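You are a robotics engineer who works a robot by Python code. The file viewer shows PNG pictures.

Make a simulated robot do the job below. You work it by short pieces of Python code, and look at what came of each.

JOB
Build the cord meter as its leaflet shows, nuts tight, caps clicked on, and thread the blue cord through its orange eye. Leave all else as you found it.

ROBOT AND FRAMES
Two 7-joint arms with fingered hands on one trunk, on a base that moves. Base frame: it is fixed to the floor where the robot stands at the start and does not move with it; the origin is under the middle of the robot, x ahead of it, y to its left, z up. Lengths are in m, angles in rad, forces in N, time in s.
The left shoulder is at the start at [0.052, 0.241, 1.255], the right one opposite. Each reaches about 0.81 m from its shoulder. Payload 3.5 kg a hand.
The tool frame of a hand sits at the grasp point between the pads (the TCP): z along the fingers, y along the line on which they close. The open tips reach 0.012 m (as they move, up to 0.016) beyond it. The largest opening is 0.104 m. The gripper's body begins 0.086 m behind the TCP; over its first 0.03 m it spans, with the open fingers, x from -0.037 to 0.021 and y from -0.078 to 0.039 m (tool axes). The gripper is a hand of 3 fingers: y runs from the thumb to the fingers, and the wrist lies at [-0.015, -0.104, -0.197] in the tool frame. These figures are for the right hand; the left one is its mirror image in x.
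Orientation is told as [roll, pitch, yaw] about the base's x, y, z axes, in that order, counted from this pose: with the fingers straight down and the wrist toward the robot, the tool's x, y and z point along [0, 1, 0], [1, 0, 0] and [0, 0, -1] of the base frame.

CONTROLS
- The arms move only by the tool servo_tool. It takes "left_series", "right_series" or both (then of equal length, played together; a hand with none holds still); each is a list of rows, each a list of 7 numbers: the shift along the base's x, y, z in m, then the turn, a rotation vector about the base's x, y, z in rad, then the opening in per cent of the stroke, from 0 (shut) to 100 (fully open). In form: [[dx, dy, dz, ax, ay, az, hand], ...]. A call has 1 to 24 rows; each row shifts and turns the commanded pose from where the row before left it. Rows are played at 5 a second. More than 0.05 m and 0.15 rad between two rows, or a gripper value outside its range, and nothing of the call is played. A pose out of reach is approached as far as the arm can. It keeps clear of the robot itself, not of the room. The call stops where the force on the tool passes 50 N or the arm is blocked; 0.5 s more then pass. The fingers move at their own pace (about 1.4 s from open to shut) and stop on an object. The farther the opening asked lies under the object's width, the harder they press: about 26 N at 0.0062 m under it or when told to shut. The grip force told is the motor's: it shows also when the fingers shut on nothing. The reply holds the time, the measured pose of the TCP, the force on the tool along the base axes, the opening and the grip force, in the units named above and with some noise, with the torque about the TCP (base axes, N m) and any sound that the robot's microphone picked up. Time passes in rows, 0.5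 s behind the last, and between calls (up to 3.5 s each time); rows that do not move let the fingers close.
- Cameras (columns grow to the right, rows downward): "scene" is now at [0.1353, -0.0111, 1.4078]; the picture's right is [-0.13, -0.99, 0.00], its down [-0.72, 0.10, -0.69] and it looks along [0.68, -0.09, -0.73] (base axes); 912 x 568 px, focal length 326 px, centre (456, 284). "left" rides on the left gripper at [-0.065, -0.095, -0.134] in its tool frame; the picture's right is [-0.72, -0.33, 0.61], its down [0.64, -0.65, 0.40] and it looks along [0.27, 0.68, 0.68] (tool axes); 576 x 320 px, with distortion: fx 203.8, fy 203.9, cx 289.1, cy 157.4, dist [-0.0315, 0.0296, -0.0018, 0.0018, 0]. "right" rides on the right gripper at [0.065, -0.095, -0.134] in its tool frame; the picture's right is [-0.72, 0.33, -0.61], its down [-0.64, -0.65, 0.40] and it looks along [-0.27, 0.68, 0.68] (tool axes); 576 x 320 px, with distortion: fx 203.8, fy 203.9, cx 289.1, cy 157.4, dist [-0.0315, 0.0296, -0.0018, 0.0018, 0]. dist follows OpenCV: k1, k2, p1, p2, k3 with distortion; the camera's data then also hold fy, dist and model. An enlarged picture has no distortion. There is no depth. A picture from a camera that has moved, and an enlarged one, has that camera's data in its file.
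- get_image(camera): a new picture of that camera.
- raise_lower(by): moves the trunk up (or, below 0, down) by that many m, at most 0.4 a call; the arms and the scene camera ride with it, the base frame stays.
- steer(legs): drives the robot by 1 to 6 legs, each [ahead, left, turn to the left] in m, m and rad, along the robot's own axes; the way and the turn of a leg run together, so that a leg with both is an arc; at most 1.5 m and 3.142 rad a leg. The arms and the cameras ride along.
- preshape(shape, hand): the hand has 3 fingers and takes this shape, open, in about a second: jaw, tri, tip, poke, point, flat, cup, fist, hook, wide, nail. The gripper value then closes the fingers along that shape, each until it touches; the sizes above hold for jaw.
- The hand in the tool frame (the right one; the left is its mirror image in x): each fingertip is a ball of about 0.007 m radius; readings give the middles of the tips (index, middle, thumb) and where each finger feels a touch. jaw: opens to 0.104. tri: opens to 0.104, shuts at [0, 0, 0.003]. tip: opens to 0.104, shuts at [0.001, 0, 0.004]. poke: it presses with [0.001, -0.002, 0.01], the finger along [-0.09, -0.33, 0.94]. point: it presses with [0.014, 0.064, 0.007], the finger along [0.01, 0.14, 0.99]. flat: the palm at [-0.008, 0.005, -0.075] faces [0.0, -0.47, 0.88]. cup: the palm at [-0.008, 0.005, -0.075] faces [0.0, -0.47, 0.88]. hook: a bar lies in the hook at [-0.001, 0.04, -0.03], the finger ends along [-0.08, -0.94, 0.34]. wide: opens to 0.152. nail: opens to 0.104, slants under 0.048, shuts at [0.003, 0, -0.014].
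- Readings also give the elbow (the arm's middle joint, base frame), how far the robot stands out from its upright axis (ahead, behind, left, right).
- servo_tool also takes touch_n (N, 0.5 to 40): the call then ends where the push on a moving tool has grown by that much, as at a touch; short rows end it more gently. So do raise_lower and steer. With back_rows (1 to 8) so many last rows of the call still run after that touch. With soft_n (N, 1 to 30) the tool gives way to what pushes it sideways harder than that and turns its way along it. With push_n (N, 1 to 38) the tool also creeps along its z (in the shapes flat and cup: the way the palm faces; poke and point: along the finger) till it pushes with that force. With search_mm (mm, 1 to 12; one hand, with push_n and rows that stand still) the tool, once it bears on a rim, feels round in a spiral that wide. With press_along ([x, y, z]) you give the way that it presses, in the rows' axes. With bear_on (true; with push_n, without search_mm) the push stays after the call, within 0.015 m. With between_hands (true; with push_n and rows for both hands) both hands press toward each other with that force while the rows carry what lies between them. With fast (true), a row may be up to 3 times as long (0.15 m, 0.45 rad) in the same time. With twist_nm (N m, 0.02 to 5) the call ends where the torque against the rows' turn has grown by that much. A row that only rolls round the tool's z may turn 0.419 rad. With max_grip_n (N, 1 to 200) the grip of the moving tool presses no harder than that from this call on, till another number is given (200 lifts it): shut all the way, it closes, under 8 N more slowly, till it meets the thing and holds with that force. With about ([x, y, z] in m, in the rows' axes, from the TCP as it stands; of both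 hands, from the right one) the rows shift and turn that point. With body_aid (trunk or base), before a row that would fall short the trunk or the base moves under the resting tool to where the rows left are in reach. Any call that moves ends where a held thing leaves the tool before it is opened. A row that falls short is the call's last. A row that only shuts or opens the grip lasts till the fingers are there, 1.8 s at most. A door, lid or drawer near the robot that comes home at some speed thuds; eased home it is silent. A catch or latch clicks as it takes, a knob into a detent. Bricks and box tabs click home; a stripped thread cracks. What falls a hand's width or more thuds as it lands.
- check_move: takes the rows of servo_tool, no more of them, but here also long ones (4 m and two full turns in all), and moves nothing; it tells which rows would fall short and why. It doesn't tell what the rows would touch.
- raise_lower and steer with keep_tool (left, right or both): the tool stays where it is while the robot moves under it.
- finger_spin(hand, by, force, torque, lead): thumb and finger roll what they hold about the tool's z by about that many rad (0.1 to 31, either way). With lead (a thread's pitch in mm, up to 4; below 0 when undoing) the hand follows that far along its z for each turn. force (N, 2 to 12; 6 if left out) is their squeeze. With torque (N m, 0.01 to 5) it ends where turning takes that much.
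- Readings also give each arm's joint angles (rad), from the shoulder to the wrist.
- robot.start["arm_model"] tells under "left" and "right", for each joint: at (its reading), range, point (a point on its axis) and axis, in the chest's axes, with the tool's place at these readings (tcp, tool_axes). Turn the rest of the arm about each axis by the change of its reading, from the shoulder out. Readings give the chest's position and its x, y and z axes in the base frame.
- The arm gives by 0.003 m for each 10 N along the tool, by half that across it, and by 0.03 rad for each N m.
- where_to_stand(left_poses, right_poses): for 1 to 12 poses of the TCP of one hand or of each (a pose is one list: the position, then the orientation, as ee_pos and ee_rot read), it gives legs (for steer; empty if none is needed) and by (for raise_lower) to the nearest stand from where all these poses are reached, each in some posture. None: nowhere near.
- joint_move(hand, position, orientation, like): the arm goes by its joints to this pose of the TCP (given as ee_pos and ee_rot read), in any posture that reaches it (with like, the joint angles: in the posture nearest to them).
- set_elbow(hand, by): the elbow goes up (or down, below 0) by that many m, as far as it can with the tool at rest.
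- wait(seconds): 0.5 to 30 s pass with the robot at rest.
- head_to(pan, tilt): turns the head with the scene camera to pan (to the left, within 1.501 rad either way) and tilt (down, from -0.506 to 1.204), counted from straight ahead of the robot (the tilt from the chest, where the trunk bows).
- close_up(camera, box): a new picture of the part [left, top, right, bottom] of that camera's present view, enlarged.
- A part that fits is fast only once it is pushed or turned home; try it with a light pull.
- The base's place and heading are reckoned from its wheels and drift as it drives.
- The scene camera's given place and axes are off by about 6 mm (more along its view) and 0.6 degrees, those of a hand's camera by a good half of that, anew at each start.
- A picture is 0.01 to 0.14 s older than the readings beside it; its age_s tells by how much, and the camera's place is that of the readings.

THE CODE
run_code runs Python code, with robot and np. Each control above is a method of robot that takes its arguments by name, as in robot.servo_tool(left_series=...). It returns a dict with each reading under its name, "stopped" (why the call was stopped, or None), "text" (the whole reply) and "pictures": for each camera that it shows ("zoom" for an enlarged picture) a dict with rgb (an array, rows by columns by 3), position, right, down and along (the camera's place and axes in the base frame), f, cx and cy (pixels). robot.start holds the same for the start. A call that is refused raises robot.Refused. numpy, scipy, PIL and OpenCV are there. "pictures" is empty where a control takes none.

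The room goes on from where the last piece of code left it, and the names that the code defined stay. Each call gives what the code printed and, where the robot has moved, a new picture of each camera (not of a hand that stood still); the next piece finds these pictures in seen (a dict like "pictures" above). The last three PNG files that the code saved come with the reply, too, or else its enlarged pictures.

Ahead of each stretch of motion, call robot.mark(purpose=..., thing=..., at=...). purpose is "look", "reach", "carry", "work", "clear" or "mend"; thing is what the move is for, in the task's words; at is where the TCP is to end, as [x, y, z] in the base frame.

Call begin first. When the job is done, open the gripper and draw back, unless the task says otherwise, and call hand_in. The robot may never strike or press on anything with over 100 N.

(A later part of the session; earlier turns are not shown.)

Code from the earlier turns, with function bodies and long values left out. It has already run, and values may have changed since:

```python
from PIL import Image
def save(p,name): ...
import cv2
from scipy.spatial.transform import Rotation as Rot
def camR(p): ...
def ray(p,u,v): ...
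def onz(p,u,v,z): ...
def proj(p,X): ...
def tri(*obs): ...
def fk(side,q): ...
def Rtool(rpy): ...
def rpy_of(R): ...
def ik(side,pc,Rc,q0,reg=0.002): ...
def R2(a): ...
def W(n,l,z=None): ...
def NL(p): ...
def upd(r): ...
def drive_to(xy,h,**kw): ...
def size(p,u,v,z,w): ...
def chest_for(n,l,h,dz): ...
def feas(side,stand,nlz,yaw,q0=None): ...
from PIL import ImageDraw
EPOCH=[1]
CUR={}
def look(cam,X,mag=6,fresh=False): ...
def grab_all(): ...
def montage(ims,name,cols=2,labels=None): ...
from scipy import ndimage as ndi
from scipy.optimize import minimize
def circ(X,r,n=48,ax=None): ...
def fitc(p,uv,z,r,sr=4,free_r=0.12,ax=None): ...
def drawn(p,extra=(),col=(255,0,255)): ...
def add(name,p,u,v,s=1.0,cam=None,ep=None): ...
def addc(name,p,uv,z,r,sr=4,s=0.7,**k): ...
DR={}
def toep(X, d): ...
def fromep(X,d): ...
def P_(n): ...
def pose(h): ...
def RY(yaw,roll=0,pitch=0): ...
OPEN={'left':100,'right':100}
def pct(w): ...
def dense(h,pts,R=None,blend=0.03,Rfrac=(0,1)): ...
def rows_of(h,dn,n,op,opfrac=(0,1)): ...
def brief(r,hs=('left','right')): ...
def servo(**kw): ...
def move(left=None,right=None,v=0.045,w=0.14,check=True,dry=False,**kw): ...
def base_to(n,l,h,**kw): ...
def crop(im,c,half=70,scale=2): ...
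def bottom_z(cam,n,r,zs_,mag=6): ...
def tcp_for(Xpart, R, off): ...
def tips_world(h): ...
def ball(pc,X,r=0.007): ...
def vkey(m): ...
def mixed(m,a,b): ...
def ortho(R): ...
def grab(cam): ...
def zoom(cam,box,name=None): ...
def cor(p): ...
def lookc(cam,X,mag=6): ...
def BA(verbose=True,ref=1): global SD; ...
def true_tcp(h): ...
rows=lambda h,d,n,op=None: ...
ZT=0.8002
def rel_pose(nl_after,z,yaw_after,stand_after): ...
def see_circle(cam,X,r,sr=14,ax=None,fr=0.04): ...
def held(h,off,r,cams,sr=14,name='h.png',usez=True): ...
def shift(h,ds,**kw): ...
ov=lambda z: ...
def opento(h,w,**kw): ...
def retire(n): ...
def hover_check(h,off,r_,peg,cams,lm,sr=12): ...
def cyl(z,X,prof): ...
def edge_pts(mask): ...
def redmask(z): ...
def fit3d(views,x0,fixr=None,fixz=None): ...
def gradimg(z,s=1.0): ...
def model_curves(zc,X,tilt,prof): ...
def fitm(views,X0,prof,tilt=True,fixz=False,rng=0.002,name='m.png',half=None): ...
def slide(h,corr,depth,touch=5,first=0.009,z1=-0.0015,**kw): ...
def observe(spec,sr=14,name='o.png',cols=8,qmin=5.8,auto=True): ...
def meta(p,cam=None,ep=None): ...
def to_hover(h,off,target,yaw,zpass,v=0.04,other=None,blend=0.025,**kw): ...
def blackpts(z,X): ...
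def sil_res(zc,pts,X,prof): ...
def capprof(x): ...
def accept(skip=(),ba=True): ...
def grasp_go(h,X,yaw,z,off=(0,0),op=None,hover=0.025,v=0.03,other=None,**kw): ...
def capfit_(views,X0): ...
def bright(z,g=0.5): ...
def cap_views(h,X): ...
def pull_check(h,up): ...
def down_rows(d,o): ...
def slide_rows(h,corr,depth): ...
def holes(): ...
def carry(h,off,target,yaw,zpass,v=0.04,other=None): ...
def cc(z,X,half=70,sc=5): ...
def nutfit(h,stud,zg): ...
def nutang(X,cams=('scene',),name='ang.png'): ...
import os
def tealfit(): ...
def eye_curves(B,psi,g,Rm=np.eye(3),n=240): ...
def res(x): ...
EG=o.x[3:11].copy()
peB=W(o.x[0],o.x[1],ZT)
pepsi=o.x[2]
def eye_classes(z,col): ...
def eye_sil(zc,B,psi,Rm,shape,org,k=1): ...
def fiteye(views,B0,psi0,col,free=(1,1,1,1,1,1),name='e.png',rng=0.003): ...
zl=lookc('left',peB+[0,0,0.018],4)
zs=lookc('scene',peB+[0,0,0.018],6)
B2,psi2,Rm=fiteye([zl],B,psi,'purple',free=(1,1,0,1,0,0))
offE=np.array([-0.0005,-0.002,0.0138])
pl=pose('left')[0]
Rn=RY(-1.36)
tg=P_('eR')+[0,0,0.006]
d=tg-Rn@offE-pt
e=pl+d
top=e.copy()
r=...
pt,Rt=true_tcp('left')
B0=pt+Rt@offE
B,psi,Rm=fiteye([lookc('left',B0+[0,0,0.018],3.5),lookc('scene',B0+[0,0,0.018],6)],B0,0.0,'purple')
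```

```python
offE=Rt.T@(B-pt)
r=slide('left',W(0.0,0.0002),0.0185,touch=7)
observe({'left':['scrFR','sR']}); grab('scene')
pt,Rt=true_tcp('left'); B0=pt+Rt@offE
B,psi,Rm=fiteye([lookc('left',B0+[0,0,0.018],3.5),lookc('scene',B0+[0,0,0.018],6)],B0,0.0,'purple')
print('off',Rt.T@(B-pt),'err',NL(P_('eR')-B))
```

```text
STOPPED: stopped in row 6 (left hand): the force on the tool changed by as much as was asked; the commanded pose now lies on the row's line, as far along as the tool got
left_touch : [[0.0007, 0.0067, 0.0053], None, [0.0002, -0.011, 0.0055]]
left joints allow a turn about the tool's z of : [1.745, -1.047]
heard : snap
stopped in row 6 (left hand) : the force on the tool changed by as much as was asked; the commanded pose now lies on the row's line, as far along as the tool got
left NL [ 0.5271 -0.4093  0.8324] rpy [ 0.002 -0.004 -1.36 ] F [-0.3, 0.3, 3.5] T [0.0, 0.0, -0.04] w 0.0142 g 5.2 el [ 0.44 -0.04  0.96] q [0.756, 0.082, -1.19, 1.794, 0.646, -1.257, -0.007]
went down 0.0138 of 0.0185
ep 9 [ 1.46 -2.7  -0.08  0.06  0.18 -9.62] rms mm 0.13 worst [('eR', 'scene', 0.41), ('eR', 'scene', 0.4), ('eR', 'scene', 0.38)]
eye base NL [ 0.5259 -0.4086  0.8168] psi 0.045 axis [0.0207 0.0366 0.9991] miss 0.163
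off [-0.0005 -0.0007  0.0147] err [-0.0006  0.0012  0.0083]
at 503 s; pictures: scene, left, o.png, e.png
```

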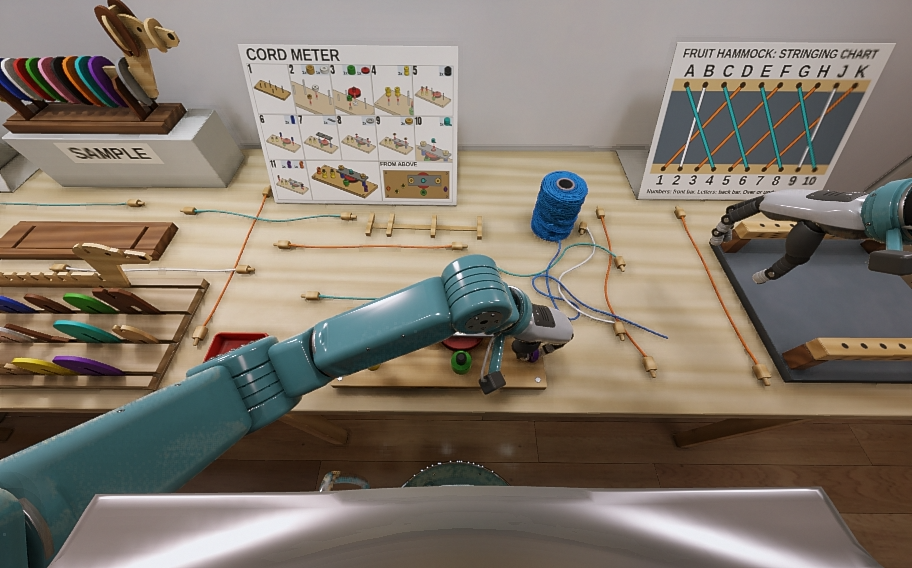

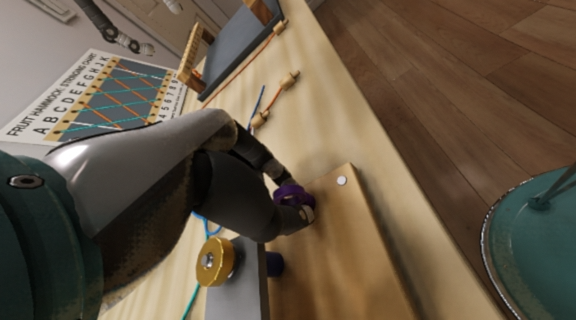

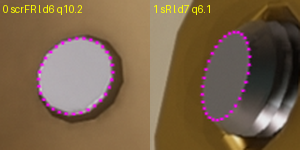

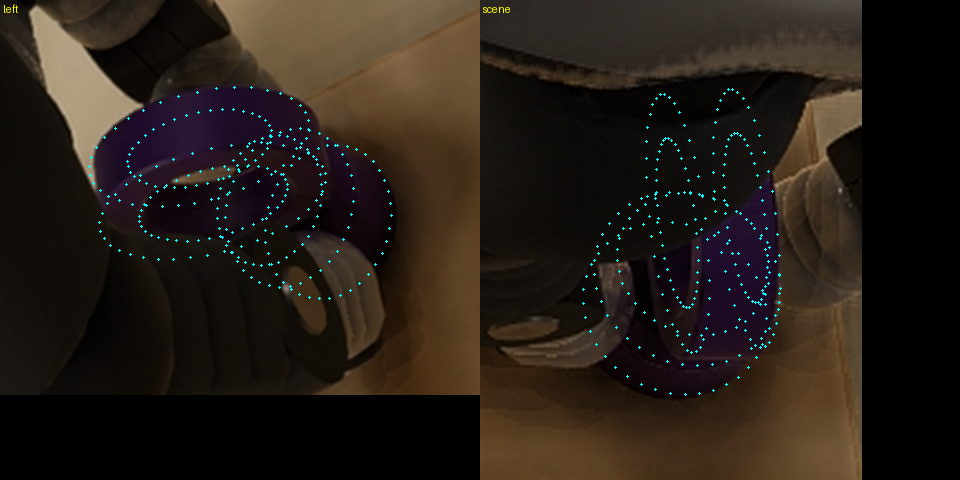

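```python
robot.mark(purpose='work',thing='purple eye: light pull check',at=list(map(float,pose('left')[0]+[0,0,0.002])))
f=pull_check('left',0.0055); print(f)
observe({'left':['scrFR','sR']}); grab('scene')
B,psi,Rm=fiteye([lookc('left',B0+[0,0,0.018],3.5),lookc('scene',B0+[0,0,0.018],6)],B,0.0,'purple')
```

```text
left_mean force : [-0.45, 0.12, 0.94]
left_touch : [[-0.0003, 0.0055, 0.0082], None, [-0.0022, -0.0083, 0.0048]]
right_mean force : [-0.01, 0.34, -0.13]
left joints allow a turn about the tool's z of : [1.745, -1.047]
left NL [ 0.5256 -0.4081  0.8392] rpy [ 0.001 -0.007 -1.361] F [-0.7, 0.3, 1.4] T [0.0, 0.0, -0.02] w 0.0113 g 4.0 el [ 0.45 -0.04  0.96] q [0.761, 0.08, -1.185, 1.806, 0.649, -1.271, 0.002]
0.94
ep 9 [ 1.46 -2.7  -0.08  0.05  0.18 -9.61] rms mm 0.13 worst [('eR', 'scene', 0.41), ('eR', 'scene', 0.4), ('eR', 'scene', 0.38)]
eye base NL [ 0.5259 -0.4073  0.8171] psi 0.019 axis [ 0.007  -0.0044  1.    ] miss 0.359
at 505 s; pictures: scene, left, o.png, e.png
```

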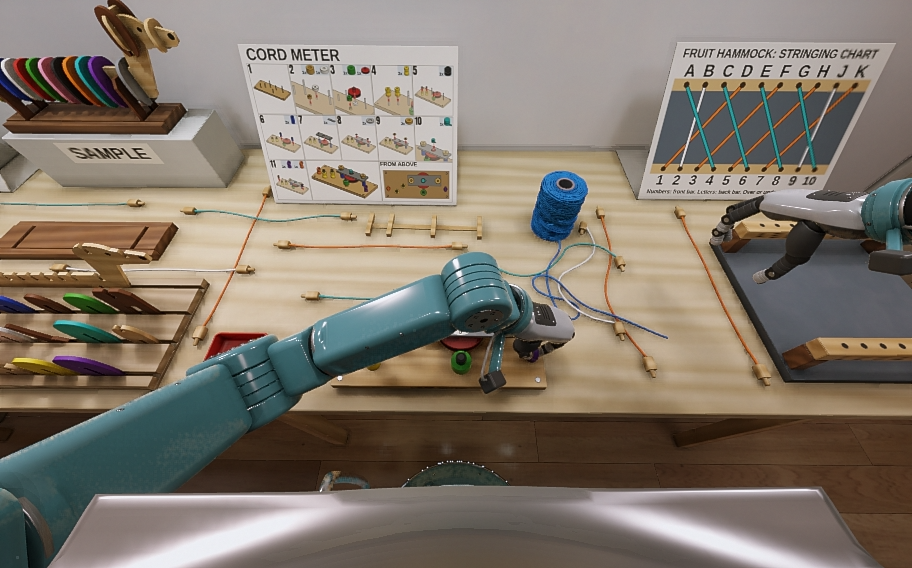

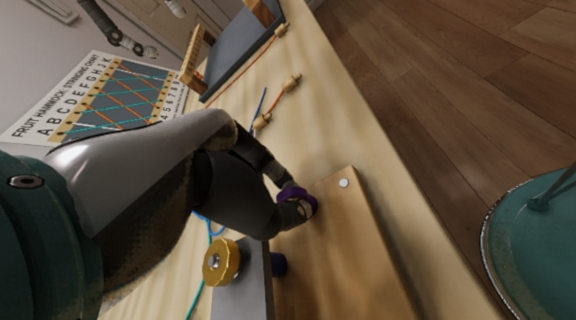

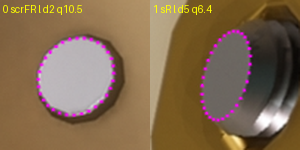

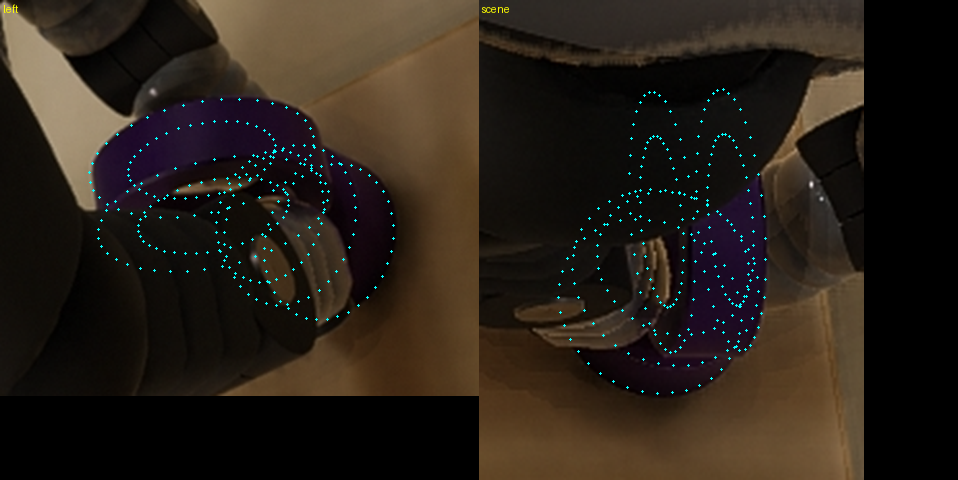

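```python
grab_all()
oe=W(0.83,-1.0,0.82)
print(proj(cor(CUR['left']),oe),proj(cor(CUR['right']),oe),proj(cor(CUR['scene']),oe))
a=lookc('left',oe,5); b=lookc('right',oe,4)
montage([x for x in(a,b) if x is not None],'a.png',2)
import glob
fs=sorted(glob.glob('*right*.png'),key=os.path.getmtime)[-25:]; print(fs)
```

```text
[194.9108  78.7431] [379.2455 269.4925] [782.729 217.998]
['right.png']
at 505 s; pictures: a.png
```

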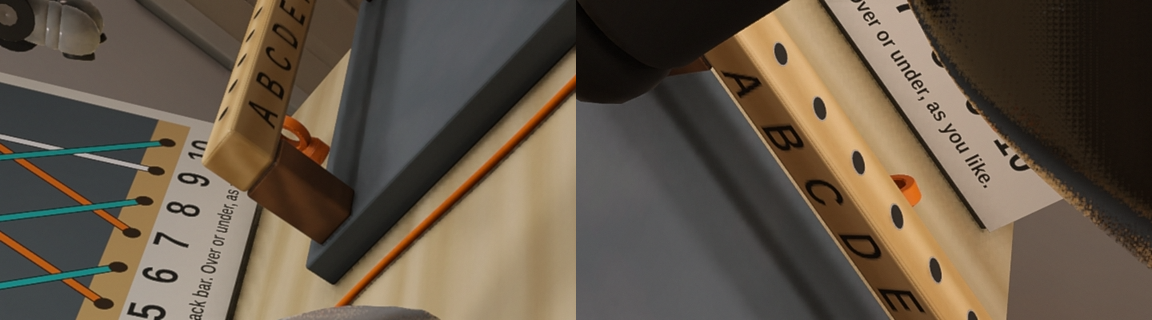

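```python
a=zoom('left',[150,50,246,103.3]); b=lookc('right',oe+[0,0,0.02],6); c=zoom('scene',[690,195,842,290])
Image.fromarray(a['rgb']).resize((1152,640),Image.LANCZOS).save('a.png'); Image.fromarray(b['rgb']).resize((1152,640),Image.LANCZOS).save('b.png'); save(c,'c.png')
```

```text
at 505 s; pictures: a.png, b.png, c.png
```

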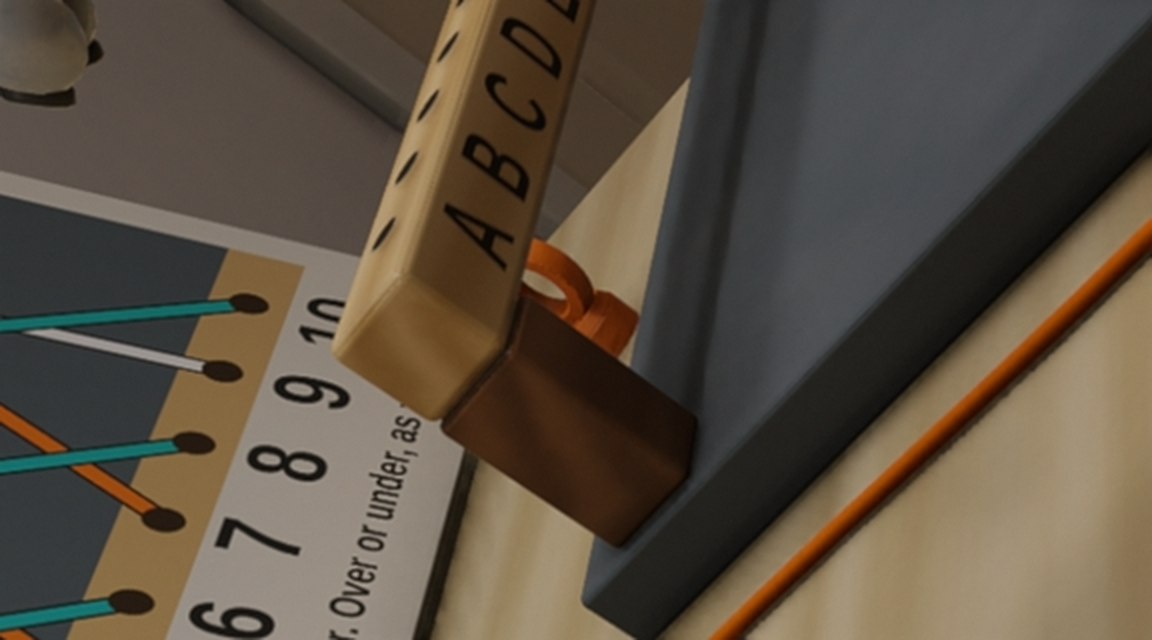

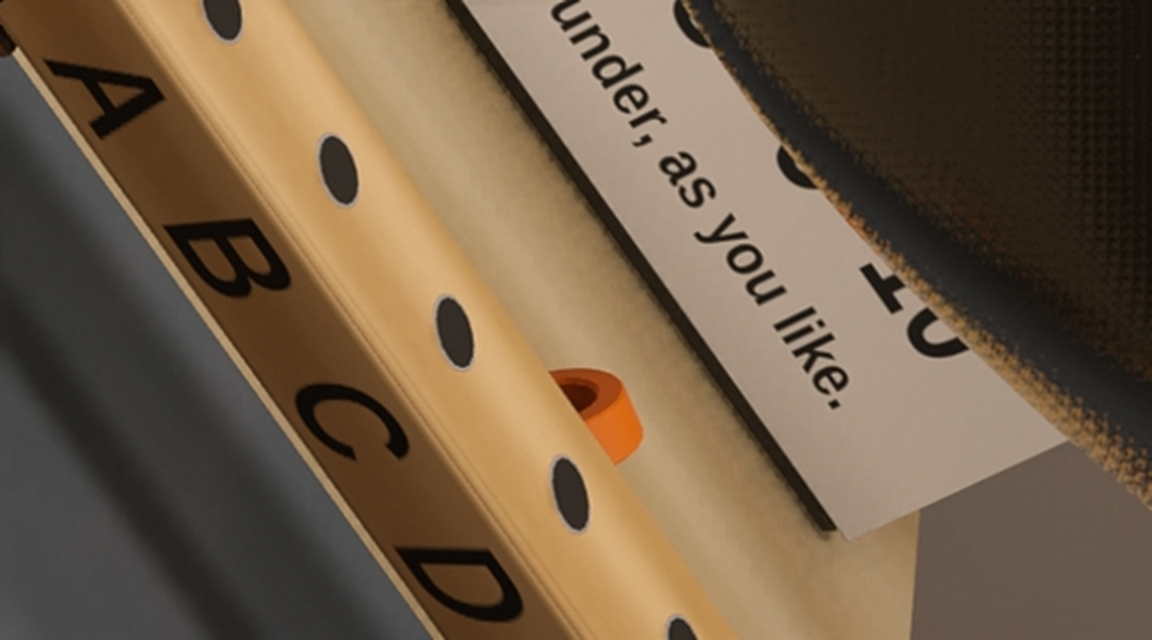

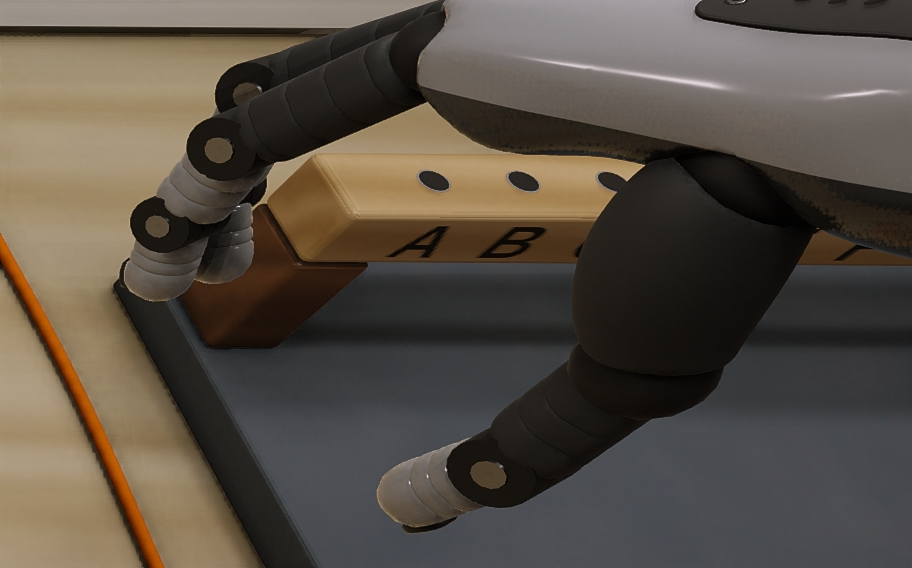

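```python
ac,bc,cc_=cor(a),cor(b),cor(c); h=lambda p:(p[0]/2-.25,p[1]/2-.25)
for nm,pa,pb,pc in[('A',(384,234),(222,12),(434,181)),('B',(406,168),(338,170),(523,182)),('C',(428,104),(455,333),(612,183)),('D',(449,46),(570,494),None)]:
    ob=[(ac,*h(pa)),(bc,*h(pb))]+([(cc_,*pc)] if pc else []); X,e=tri(*ob); print(nm,NL(X),e)
zb=X[2]
print('bar back edge',NL(onz(bc,*h((550,370)),zb-0.001)),NL(onz(bc,*h((700,585)),zb-0.001)),NL(onz(cc_,316,155,zb-0.001)),'front',NL(onz(cc_,355,215,zb-0.001)))
print('plate back',NL(onz(ac,*h((585,598)),0.812)),NL(onz(ac,*h((632,365)),0.812)))
print('chart bottom',NL(onz(bc,*h((830,528)),ZT)),NL(onz(bc,*h((455,10)),ZT)))
X,e=tri((ac,*h((545,283))),(bc,*h((570,410)))); print('ring centre ~',NL(X),e)
B,psi,Rm=fiteye([a,b],np.r_[X[:2],ZT],0.0,'orange',free=(0,0,0,0,0,0))
```

```text
A [ 0.7488 -0.8598  0.8862] [0.0002, 0.0006, 0.0008]
B [ 0.7478 -0.8868  0.8866] [0.0001, 0.0007, 0.0007]
C [ 0.7466 -0.9143  0.8868] [0.0004, 0.0009, 0.0009]
D [ 0.7466 -0.9435  0.8867] [0.0005, 0.0005]
bar back edge [ 0.7608 -0.9365  0.8857] [ 0.7593 -0.9742  0.8857] [ 0.7604 -0.8277  0.8857] front [ 0.735  -0.8272  0.8857]
plate back [ 0.7915 -0.8488  0.812 ] [ 0.7899 -0.9501  0.812 ]
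chart bottom [ 0.9072 -1.1388  0.8002] [ 0.9086 -0.9977  0.8002]
ring centre ~ [ 0.8267 -1.0196  0.8257] [0.0027, 0.0027]
eye base NL [ 0.8267 -1.0196  0.8002] psi 0.0 axis [0. 0. 1.] miss 2.909
at 505 s; pictures: e.png
```

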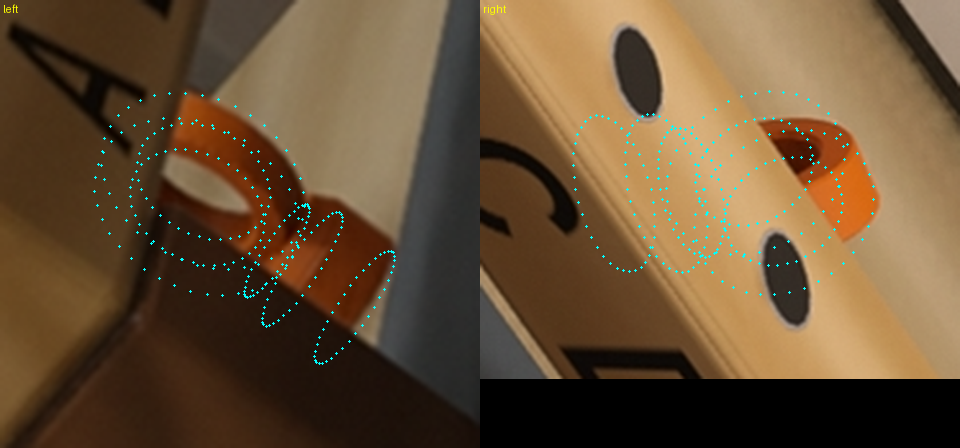

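```python
_ec=eye_classes
def eye_classes(z,col):
    m,occ=_ec(z,col)
    if 'occpoly' in z:
        o=np.zeros(m.shape,np.uint8)
        for P in z['occpoly']: cv2.fillPoly(o,[np.round(np.array(P)).astype(np.int32)],1)
        m=m&(o==0); occ=occ|(o>0)
    return m,occ
a['occpoly']=[np.array([(300,0),(600,0),(532,240),(520,290),(700,420),(620,640),(300,640)])/2, np.array([(706,0),(1152,0),(1152,640),(590,640),(632,365)])/2]
b['occpoly']=[np.array([(275,0),(738,640),(0,640),(0,0)])/2]
best=[]
for p0 in(-0.9,-0.5,0.3):
    best.append(fiteye([a,b],W(0.8267,-1.0196,ZT),p0,'orange',free=(1,1,0,1,0,0),rng=0.009,name='e%d.png'%len(best)))
sc=cor(CUR['scene']); print('leg foot',NL(onz(sc,675,436,0)),NL(onz(sc,685,447,0)),' left leg',NL(onz(sc,345,437,0)))
```

```text
eye base NL [ 0.826  -1.0194  0.8002] psi -0.412 axis [0. 0. 1.] miss 0.127
eye base NL [ 0.826  -1.0194  0.8002] psi -0.414 axis [0. 0. 1.] miss 0.125
eye base NL [ 0.826  -1.0194  0.8002] psi -0.411 axis [0. 0. 1.] miss 0.128
leg foot [ 0.51   -1.1059  0.    ] [ 0.4725 -1.1285  0.    ]  left leg [0.5275 0.1319 0.    ]
at 505 s; pictures: e0.png, e1.png, e2.png
```

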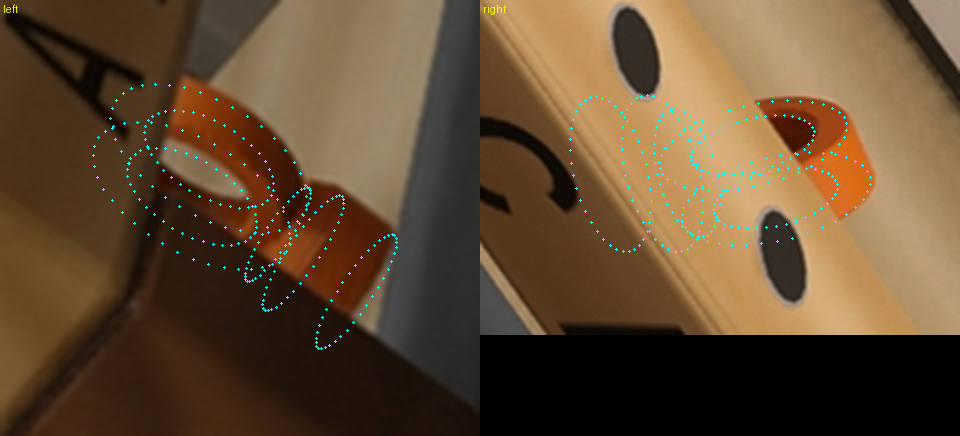

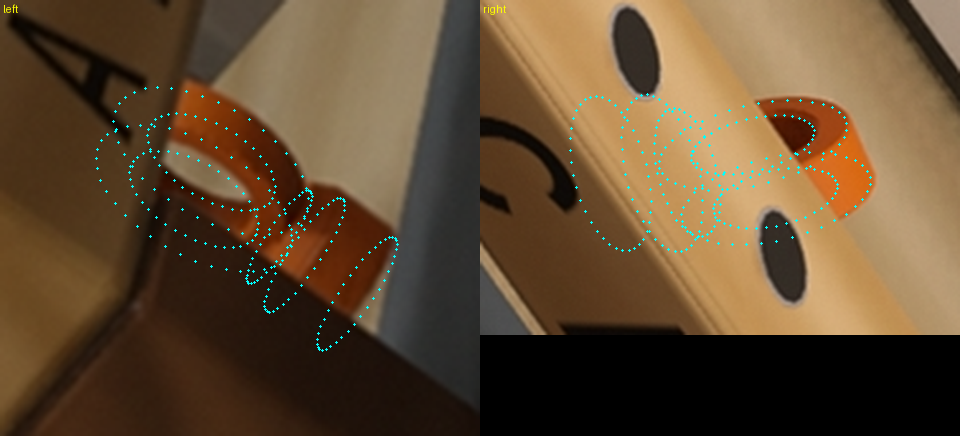

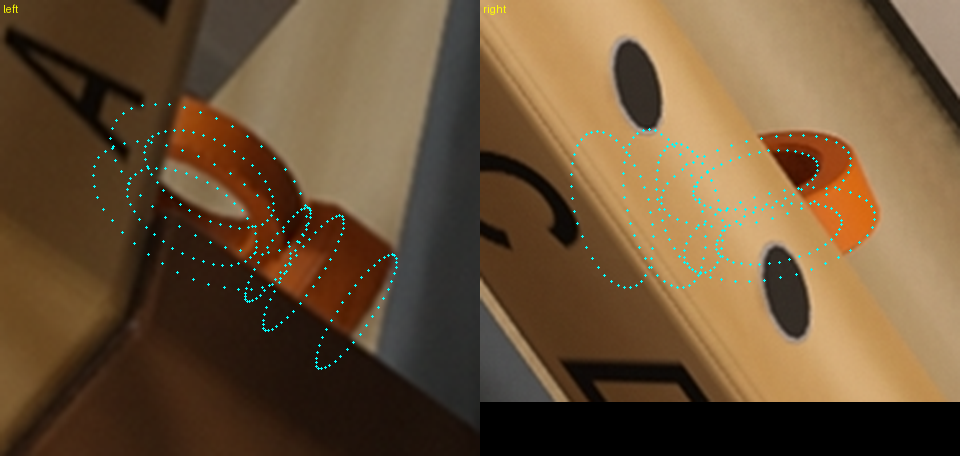

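```python
oeB=W(0.826,-1.0194,ZT); oepsi=-0.412; oeP=fromep(oeB,DR[EPOCH[0]])
for lb in(-0.5,-0.55,-0.6):
    print(lb,feas('right',(0.19,lb,0,-0.06),(0.826,-1.0194,0.827),-0.41),'|',feas('right',(0.19,lb,0,-0.06),(0.826,-1.0194,0.93),-0.41))
for lb in(-0.28,-0.2,-0.12):
    print(lb,[feas('right',(0.19,lb,0,-0.06),(0.532,-0.104,z),0.0) for z in(0.843,0.92)])
```

```text
-0.5 e0.000 m0.61 q4=0.65 el[ 0.46 -0.9   1.06] | e0.000 m0.88 q4=0.91 el[ 0.45 -0.94  1.1 ]
-0.55 e0.000 m0.86 q4=0.90 el[ 0.45 -0.95  1.04] | e0.000 m0.84 q4=1.10 el[ 0.45 -0.99  1.1 ]
-0.6 e0.000 m0.99 q4=1.04 el[ 0.45 -1.01  1.05] | e0.000 m0.77 q4=1.22 el[ 0.45 -1.04  1.09]
-0.28 ['e0.000 m0.07 q4=1.48 el[ 0.47 -0.4   1.04]', 'e0.000 m0.02 q4=1.59 el[ 0.51 -0.38  1.16]']
-0.2 ['e0.000 m0.18 q4=1.82 el[ 0.35 -0.36  0.92]', 'e0.000 m0.24 q4=1.93 el[ 0.54 -0.37  1.19]']
-0.12 ['e0.000 m0.26 q4=2.10 el[ 0.28 -0.31  0.9 ]', 'e0.000 m0.30 q4=2.21 el[ 0.55 -0.36  1.21]']
at 505 s; pictures: none, as the robot has not moved
```

```python
robot.mark(purpose='clear',thing='purple eye',at=list(map(float,W(0.56,-0.08,0.955))))
r=servo(left_series=[[0,0,0,0,0,0,pct(0.034)]]); pl=pose('left')[0]
r=move(left=dict(pts=[pl+[0,0,0.10],W(0.56,-0.08,0.955)],R=RY(-1.3),blend=0.03))
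retire('eR')
observe({'left':['scrFR','scrBR','sR','sL','scrFL'],'scene':['scrFL','scrFR','eL','scrBR','scrBL','sL','sR']})
zc1=zoom('scene',[500,205,700,355],'c1.png'); CORDVIEW=cor(zc1); CORDEP=EPOCH[0]
eRB=np.r_[P_('eR_0')[:2],0.8162]
B,psi,Rm=fiteye([lookc('left',eRB+[0,0,0.018],6),lookc('scene',eRB+[0,0,0.018],6)],eRB,0.0,'purple')
```

```text
left joints allow a turn about the tool's z of : [3.142, -0.524]
left NL [ 0.5588 -0.0803  0.9561] rpy [-0.007 -0.002 -1.309] F [-0.8, -0.9, -0.1] T [-0.04, 0.01, -0.04] w 0.0344 g 0.0 el [0.36 0.2  1.05] q [0.583, 0.988, -0.403, 2.26, 1.489, -1.388, -0.405]
drop sR left 2.88
ep 9 [ 1.47 -2.7  -0.07  0.03  0.19 -9.61] rms mm 0.12 worst [('eR_0', 'scene', 0.41), ('eR_0', 'scene', 0.4), ('eR_0', 'scene', 0.38)]
eye base NL [ 0.5259 -0.4079  0.8171] psi -0.038 axis [-0.0283  0.0111  0.9995] miss 0.091
at 509 s; pictures: scene, left, o.png, c1.png, e.png
```

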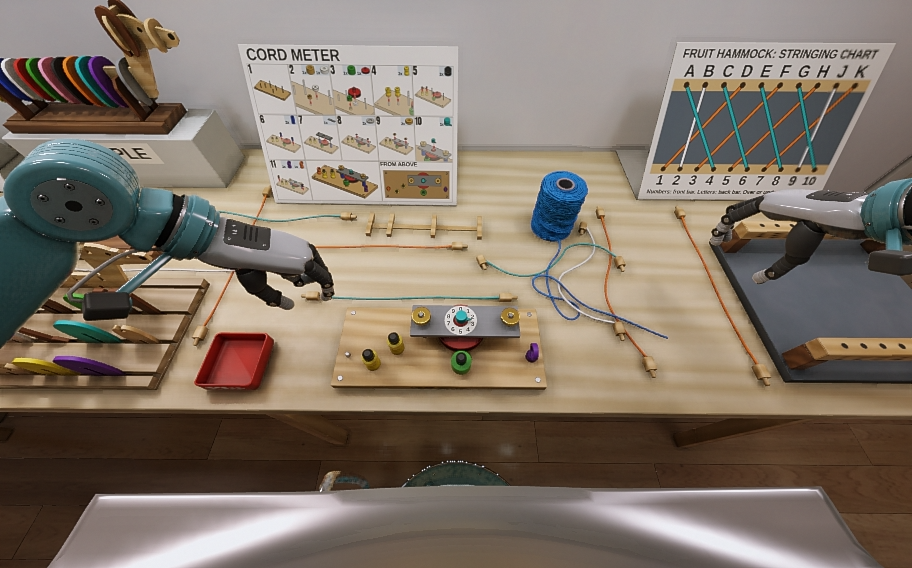

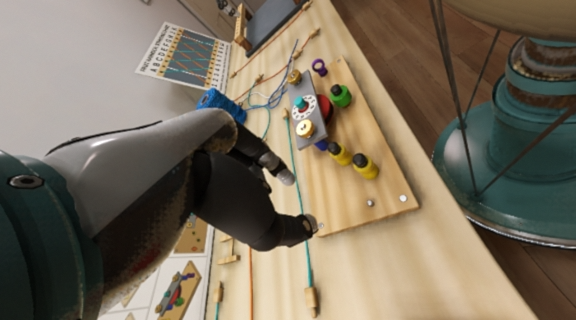

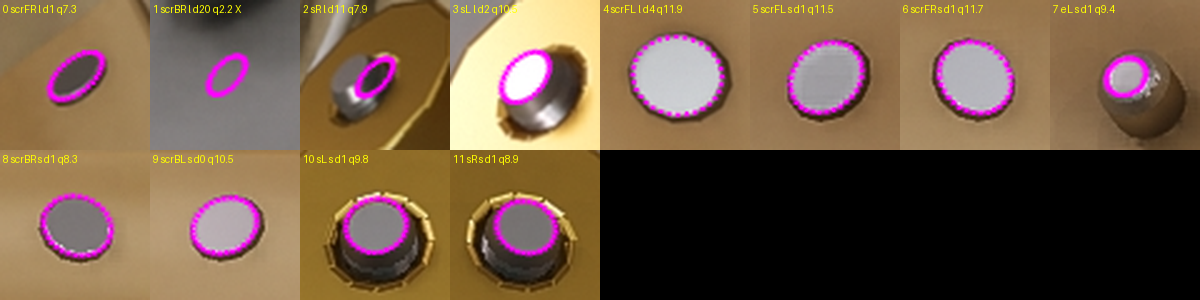

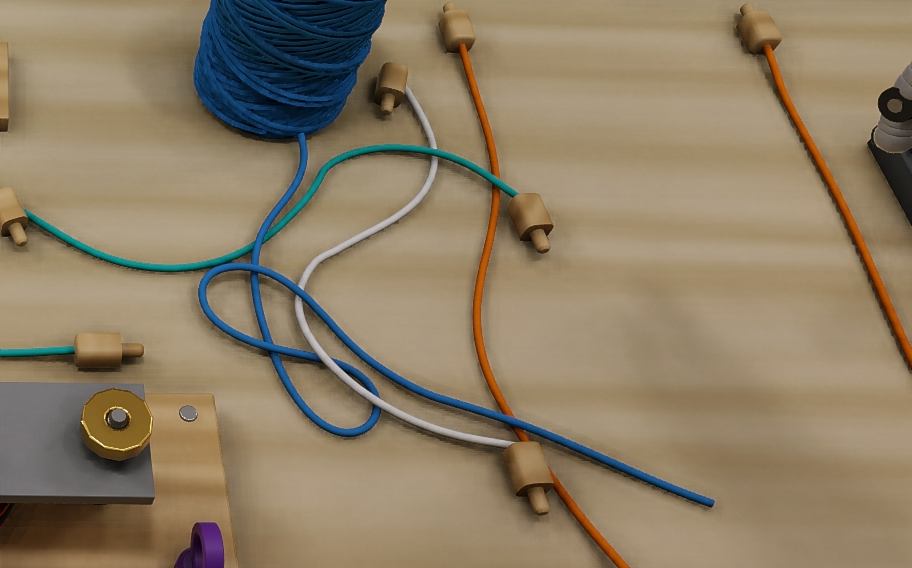

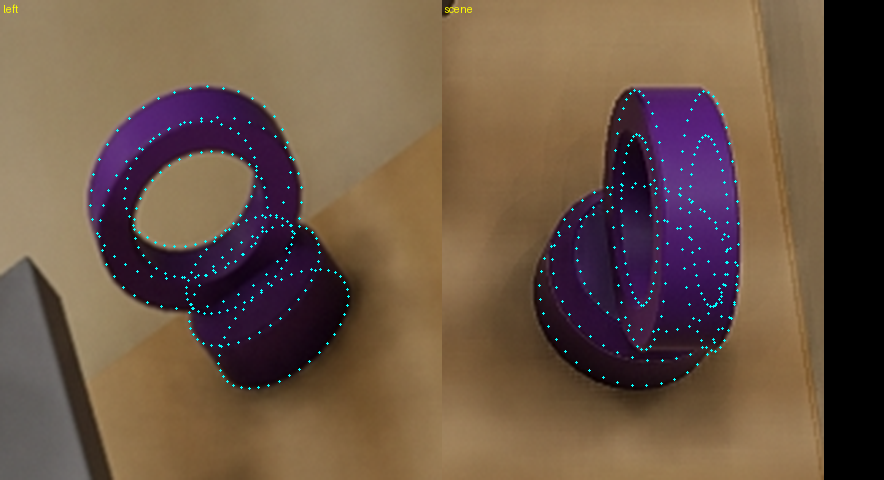

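```python
robot.mark(purpose='reach',thing='orange eye',at=list(map(float,oeB+[0,0,0.027])))
r=upd(robot.preshape(shape='tip',hand='right')); OPEN['right']=100
r=base_to(0.19,-0.57,0)
observe({'scene':['scrFL','scrFR','eL','scrBR','scrBL','sL','sR'],'left':['scrFR','scrBR','sR']},sr=18)
oeB=toep(oeP,DR[EPOCH[0]]); print(NL(oeB)); grab('right')
ims=[x for x in(lookc('scene',oeB+[0,0,0.02],5),lookc('right',oeB+[0,0,0.02],4)) if x is not None]; montage(ims,'a.png',2)
```

```text
base [ 0.1843 -0.5762] 0.006 t 511.8
left NL [ 0.5545 -0.3755  0.9577] rpy [-0.006  0.006 -1.29 ] F [0.6, -1.1, -0.5] T [0.04, 0.0, 0.01] w 0.0344 g 0.1 el [ 0.35 -0.09  1.05] q [0.586, 0.988, -0.407, 2.264, 1.48, -1.389, -0.389]
right NL [ 0.6229 -0.9942  0.9601] rpy [ 0.009 -0.007  0.314] F [-0.4, -0.4, 0.6] T [0.02, -0.02, -0.02] w 0.0951 g 0.1 el [ 0.27 -1.12  1.25] q [0.271, 1.785, -0.442, 2.035, 1.552, -0.562, 0.14]
drop scrFR scene 1.44
drop scrFL scene 0.8
ep 10 [-0.05 -5.39  0.04  0.05  0.01 -8.14] rms mm 0.17 worst [('scrBL', 'scene', 0.35), ('scrBR', 'scene', 0.19), ('eL', 'scene', 0.15)]
[ 0.8251 -1.0213  0.8004]
at 516 s; pictures: scene, right, left, o.png, a.png
```

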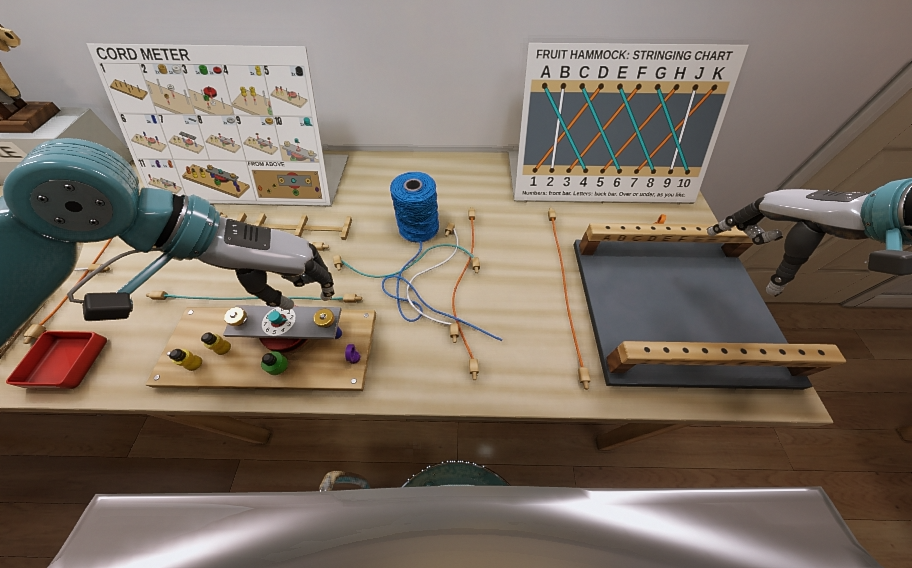

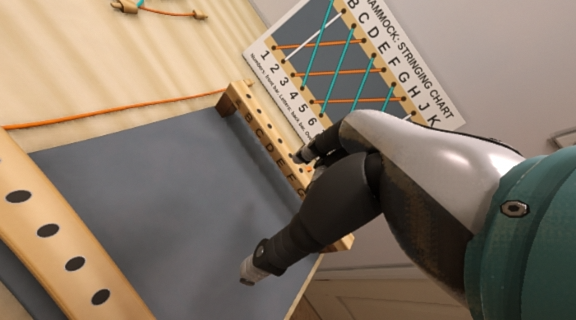

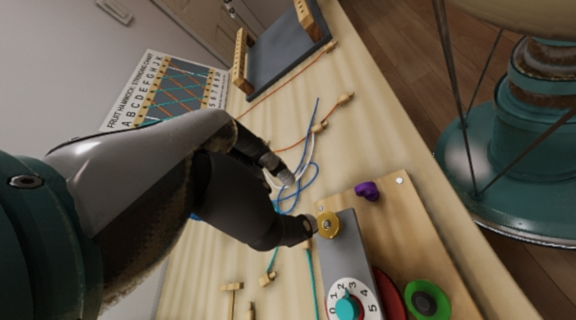

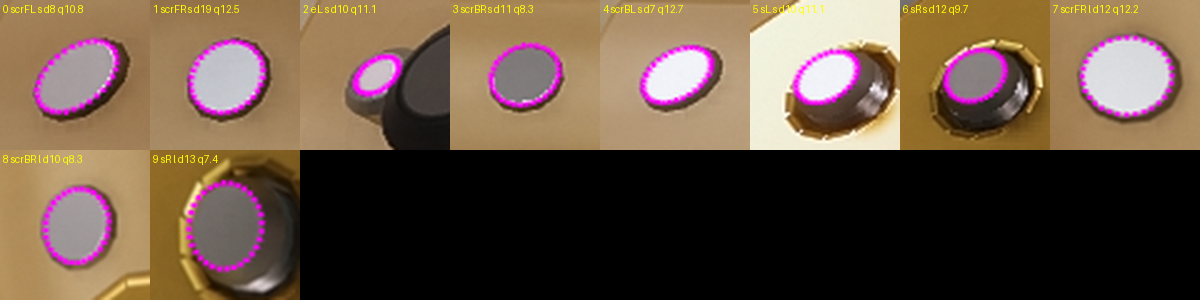

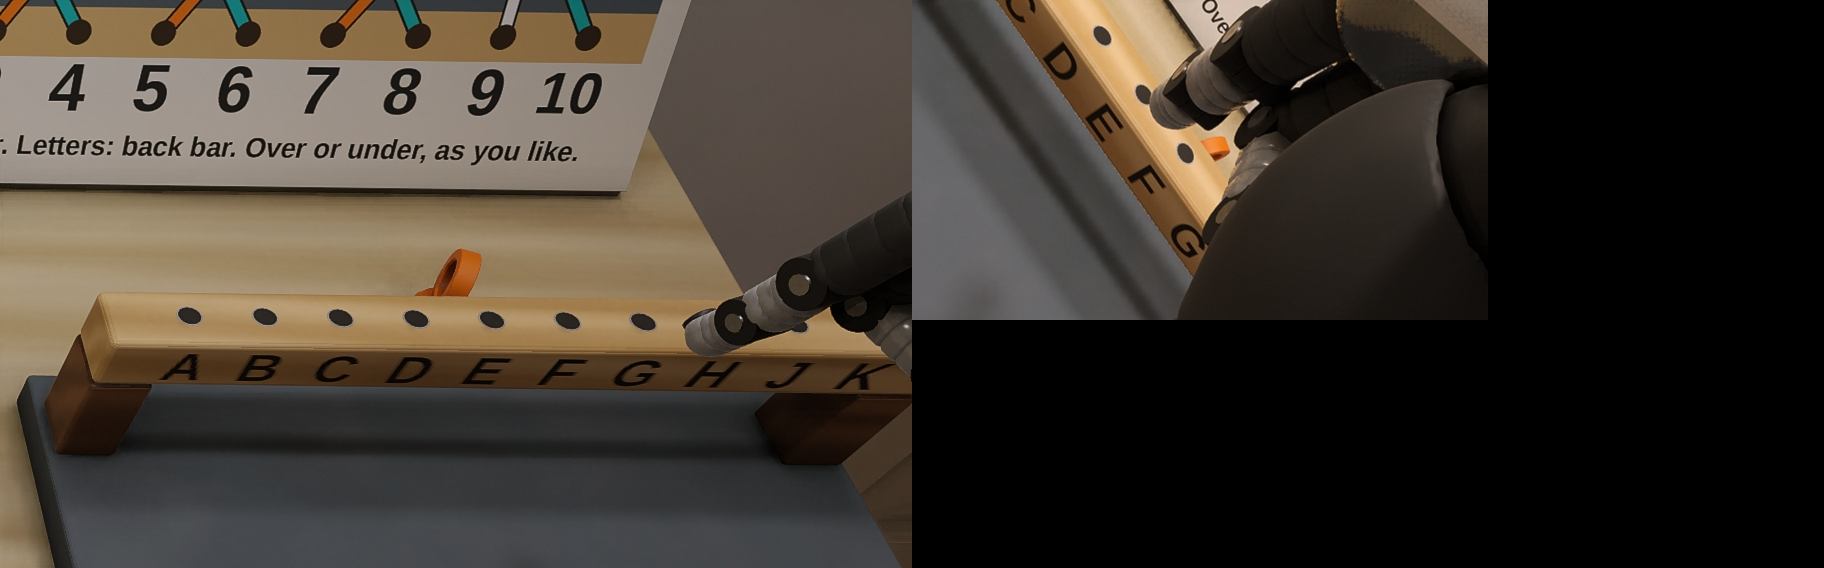

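```python
r=move(right=dict(pts=[oeB+[0,0,0.15],oeB+[0,0,0.068]],R=RY(-0.40),op=pct(0.042),Rfrac=(0,0.65),opfrac=(0,0.6),blend=0.035),v=0.04)
grab('right');grab('scene')
zr=lookc('right',oeB+[0,0,0.018],4.5); zs=lookc('scene',oeB+[0,0,0.018],6)
B,psi,Rm=fiteye([zr],oeB,oepsi,'orange',free=(1,1,0,1,0,0),rng=0.0045)
pt,Rt=true_tcp('right'); print(NL(pt),Rt.T@(B-pt))
montage([zr,zs],'a.png',2)
```

```text
right joints allow a turn about the tool's z of : [1.047, -0.873]
right NL [ 0.8243 -1.0218  0.8687] rpy [-0.002  0.    -0.402] F [0.4, 0.6, 0.4] T [-0.01, -0.02, -0.01] w 0.043 g 0.1 el [ 0.44 -1.    1.05] q [0.922, 0.702, -0.534, 1.162, 0.536, -1.145, 0.557]
eye base NL [ 0.8251 -1.0205  0.8004] psi -0.416 axis [0. 0. 1.] miss 0.014
[ 0.8247 -1.0215  0.8697] [ 0.0011 -0.      0.0693]
at 521 s; pictures: scene, right, e.png, a.png
```

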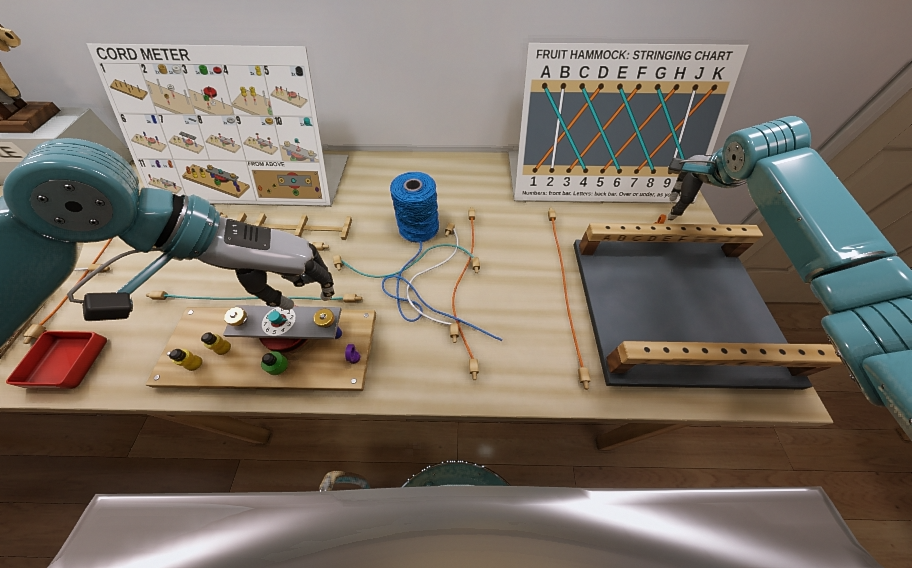

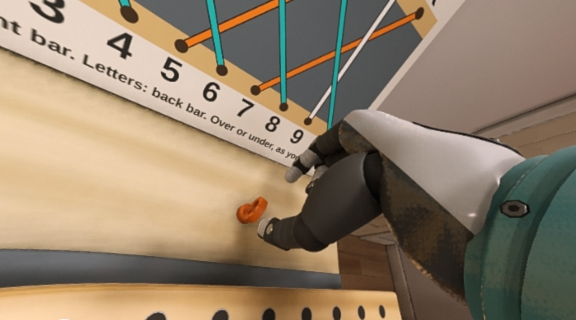

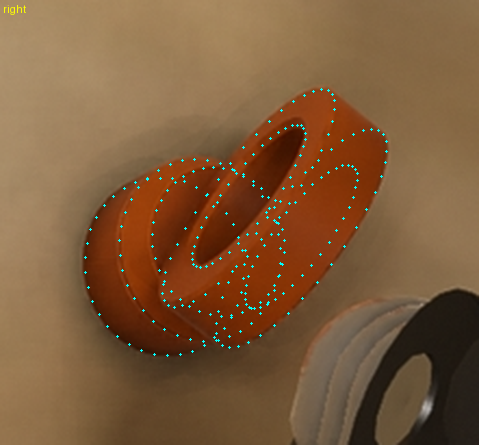

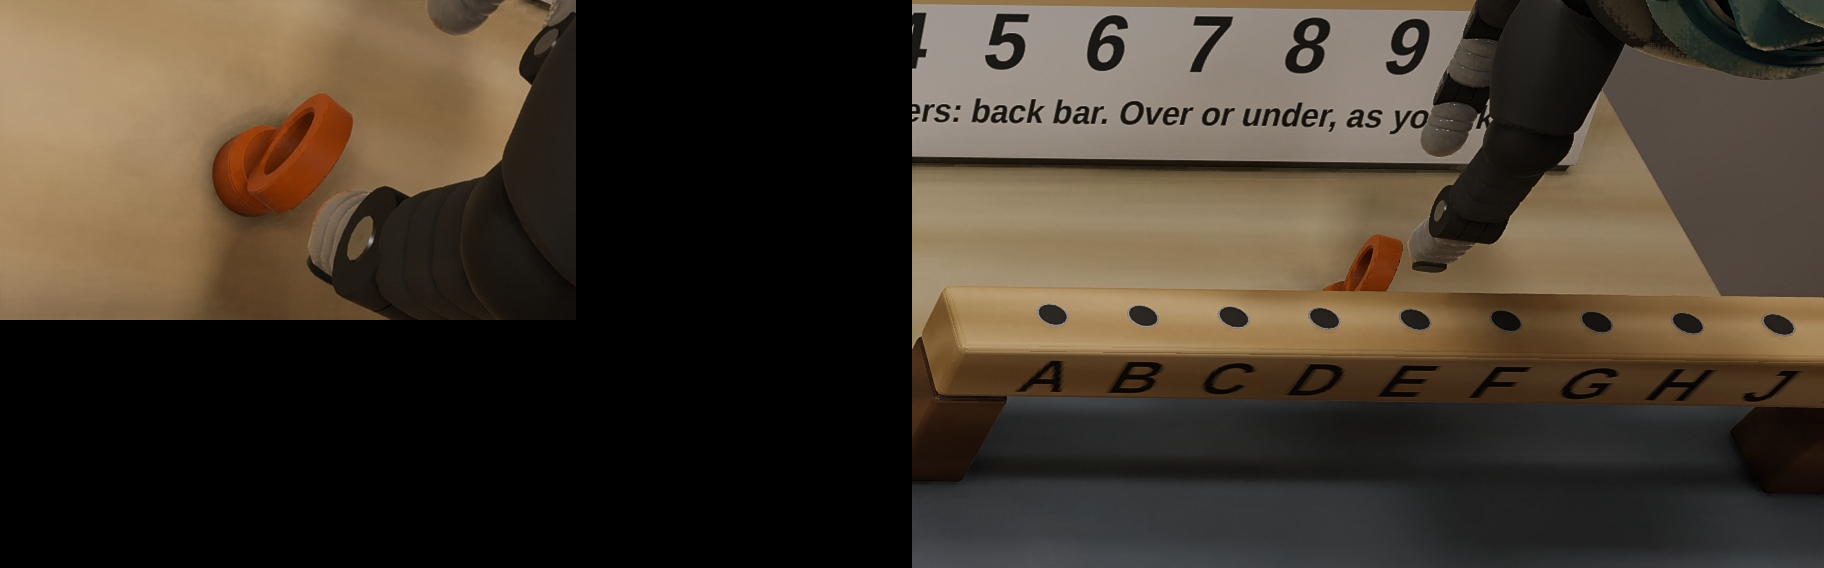

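```python
oeB=B.copy()
r=grasp_go('right',oeB,-0.415,0.8270,off=(0.0003,0.0),hover=0.025,v=0.012,touch_n=6)
grab('right'); pt,Rt=true_tcp('right')
B,psi,Rm=fiteye([lookc('right',oeB+[0,0,0.018],3.5)],oeB,oepsi,'orange',free=(1,1,0,1,0,0)); print(Rt.T@(B-pt))
```

```text
right joints allow a turn about the tool's z of : [1.047, -0.873]
right NL [ 0.8246 -1.0191  0.826 ] rpy [ 0.001  0.    -0.411] F [0.5, 0.2, 0.4] T [-0.02, -0.04, 0.02] w 0.043 g 0.1 el [ 0.44 -0.99  1.03] q [0.885, 0.656, -0.543, 1.066, 0.497, -1.038, 0.564]
eye base NL [ 0.8248 -1.0187  0.8004] psi -0.422 axis [0. 0. 1.] miss 0.022
[0.0007 0.     0.0261]
at 523 s; pictures: scene, right, e.png
```

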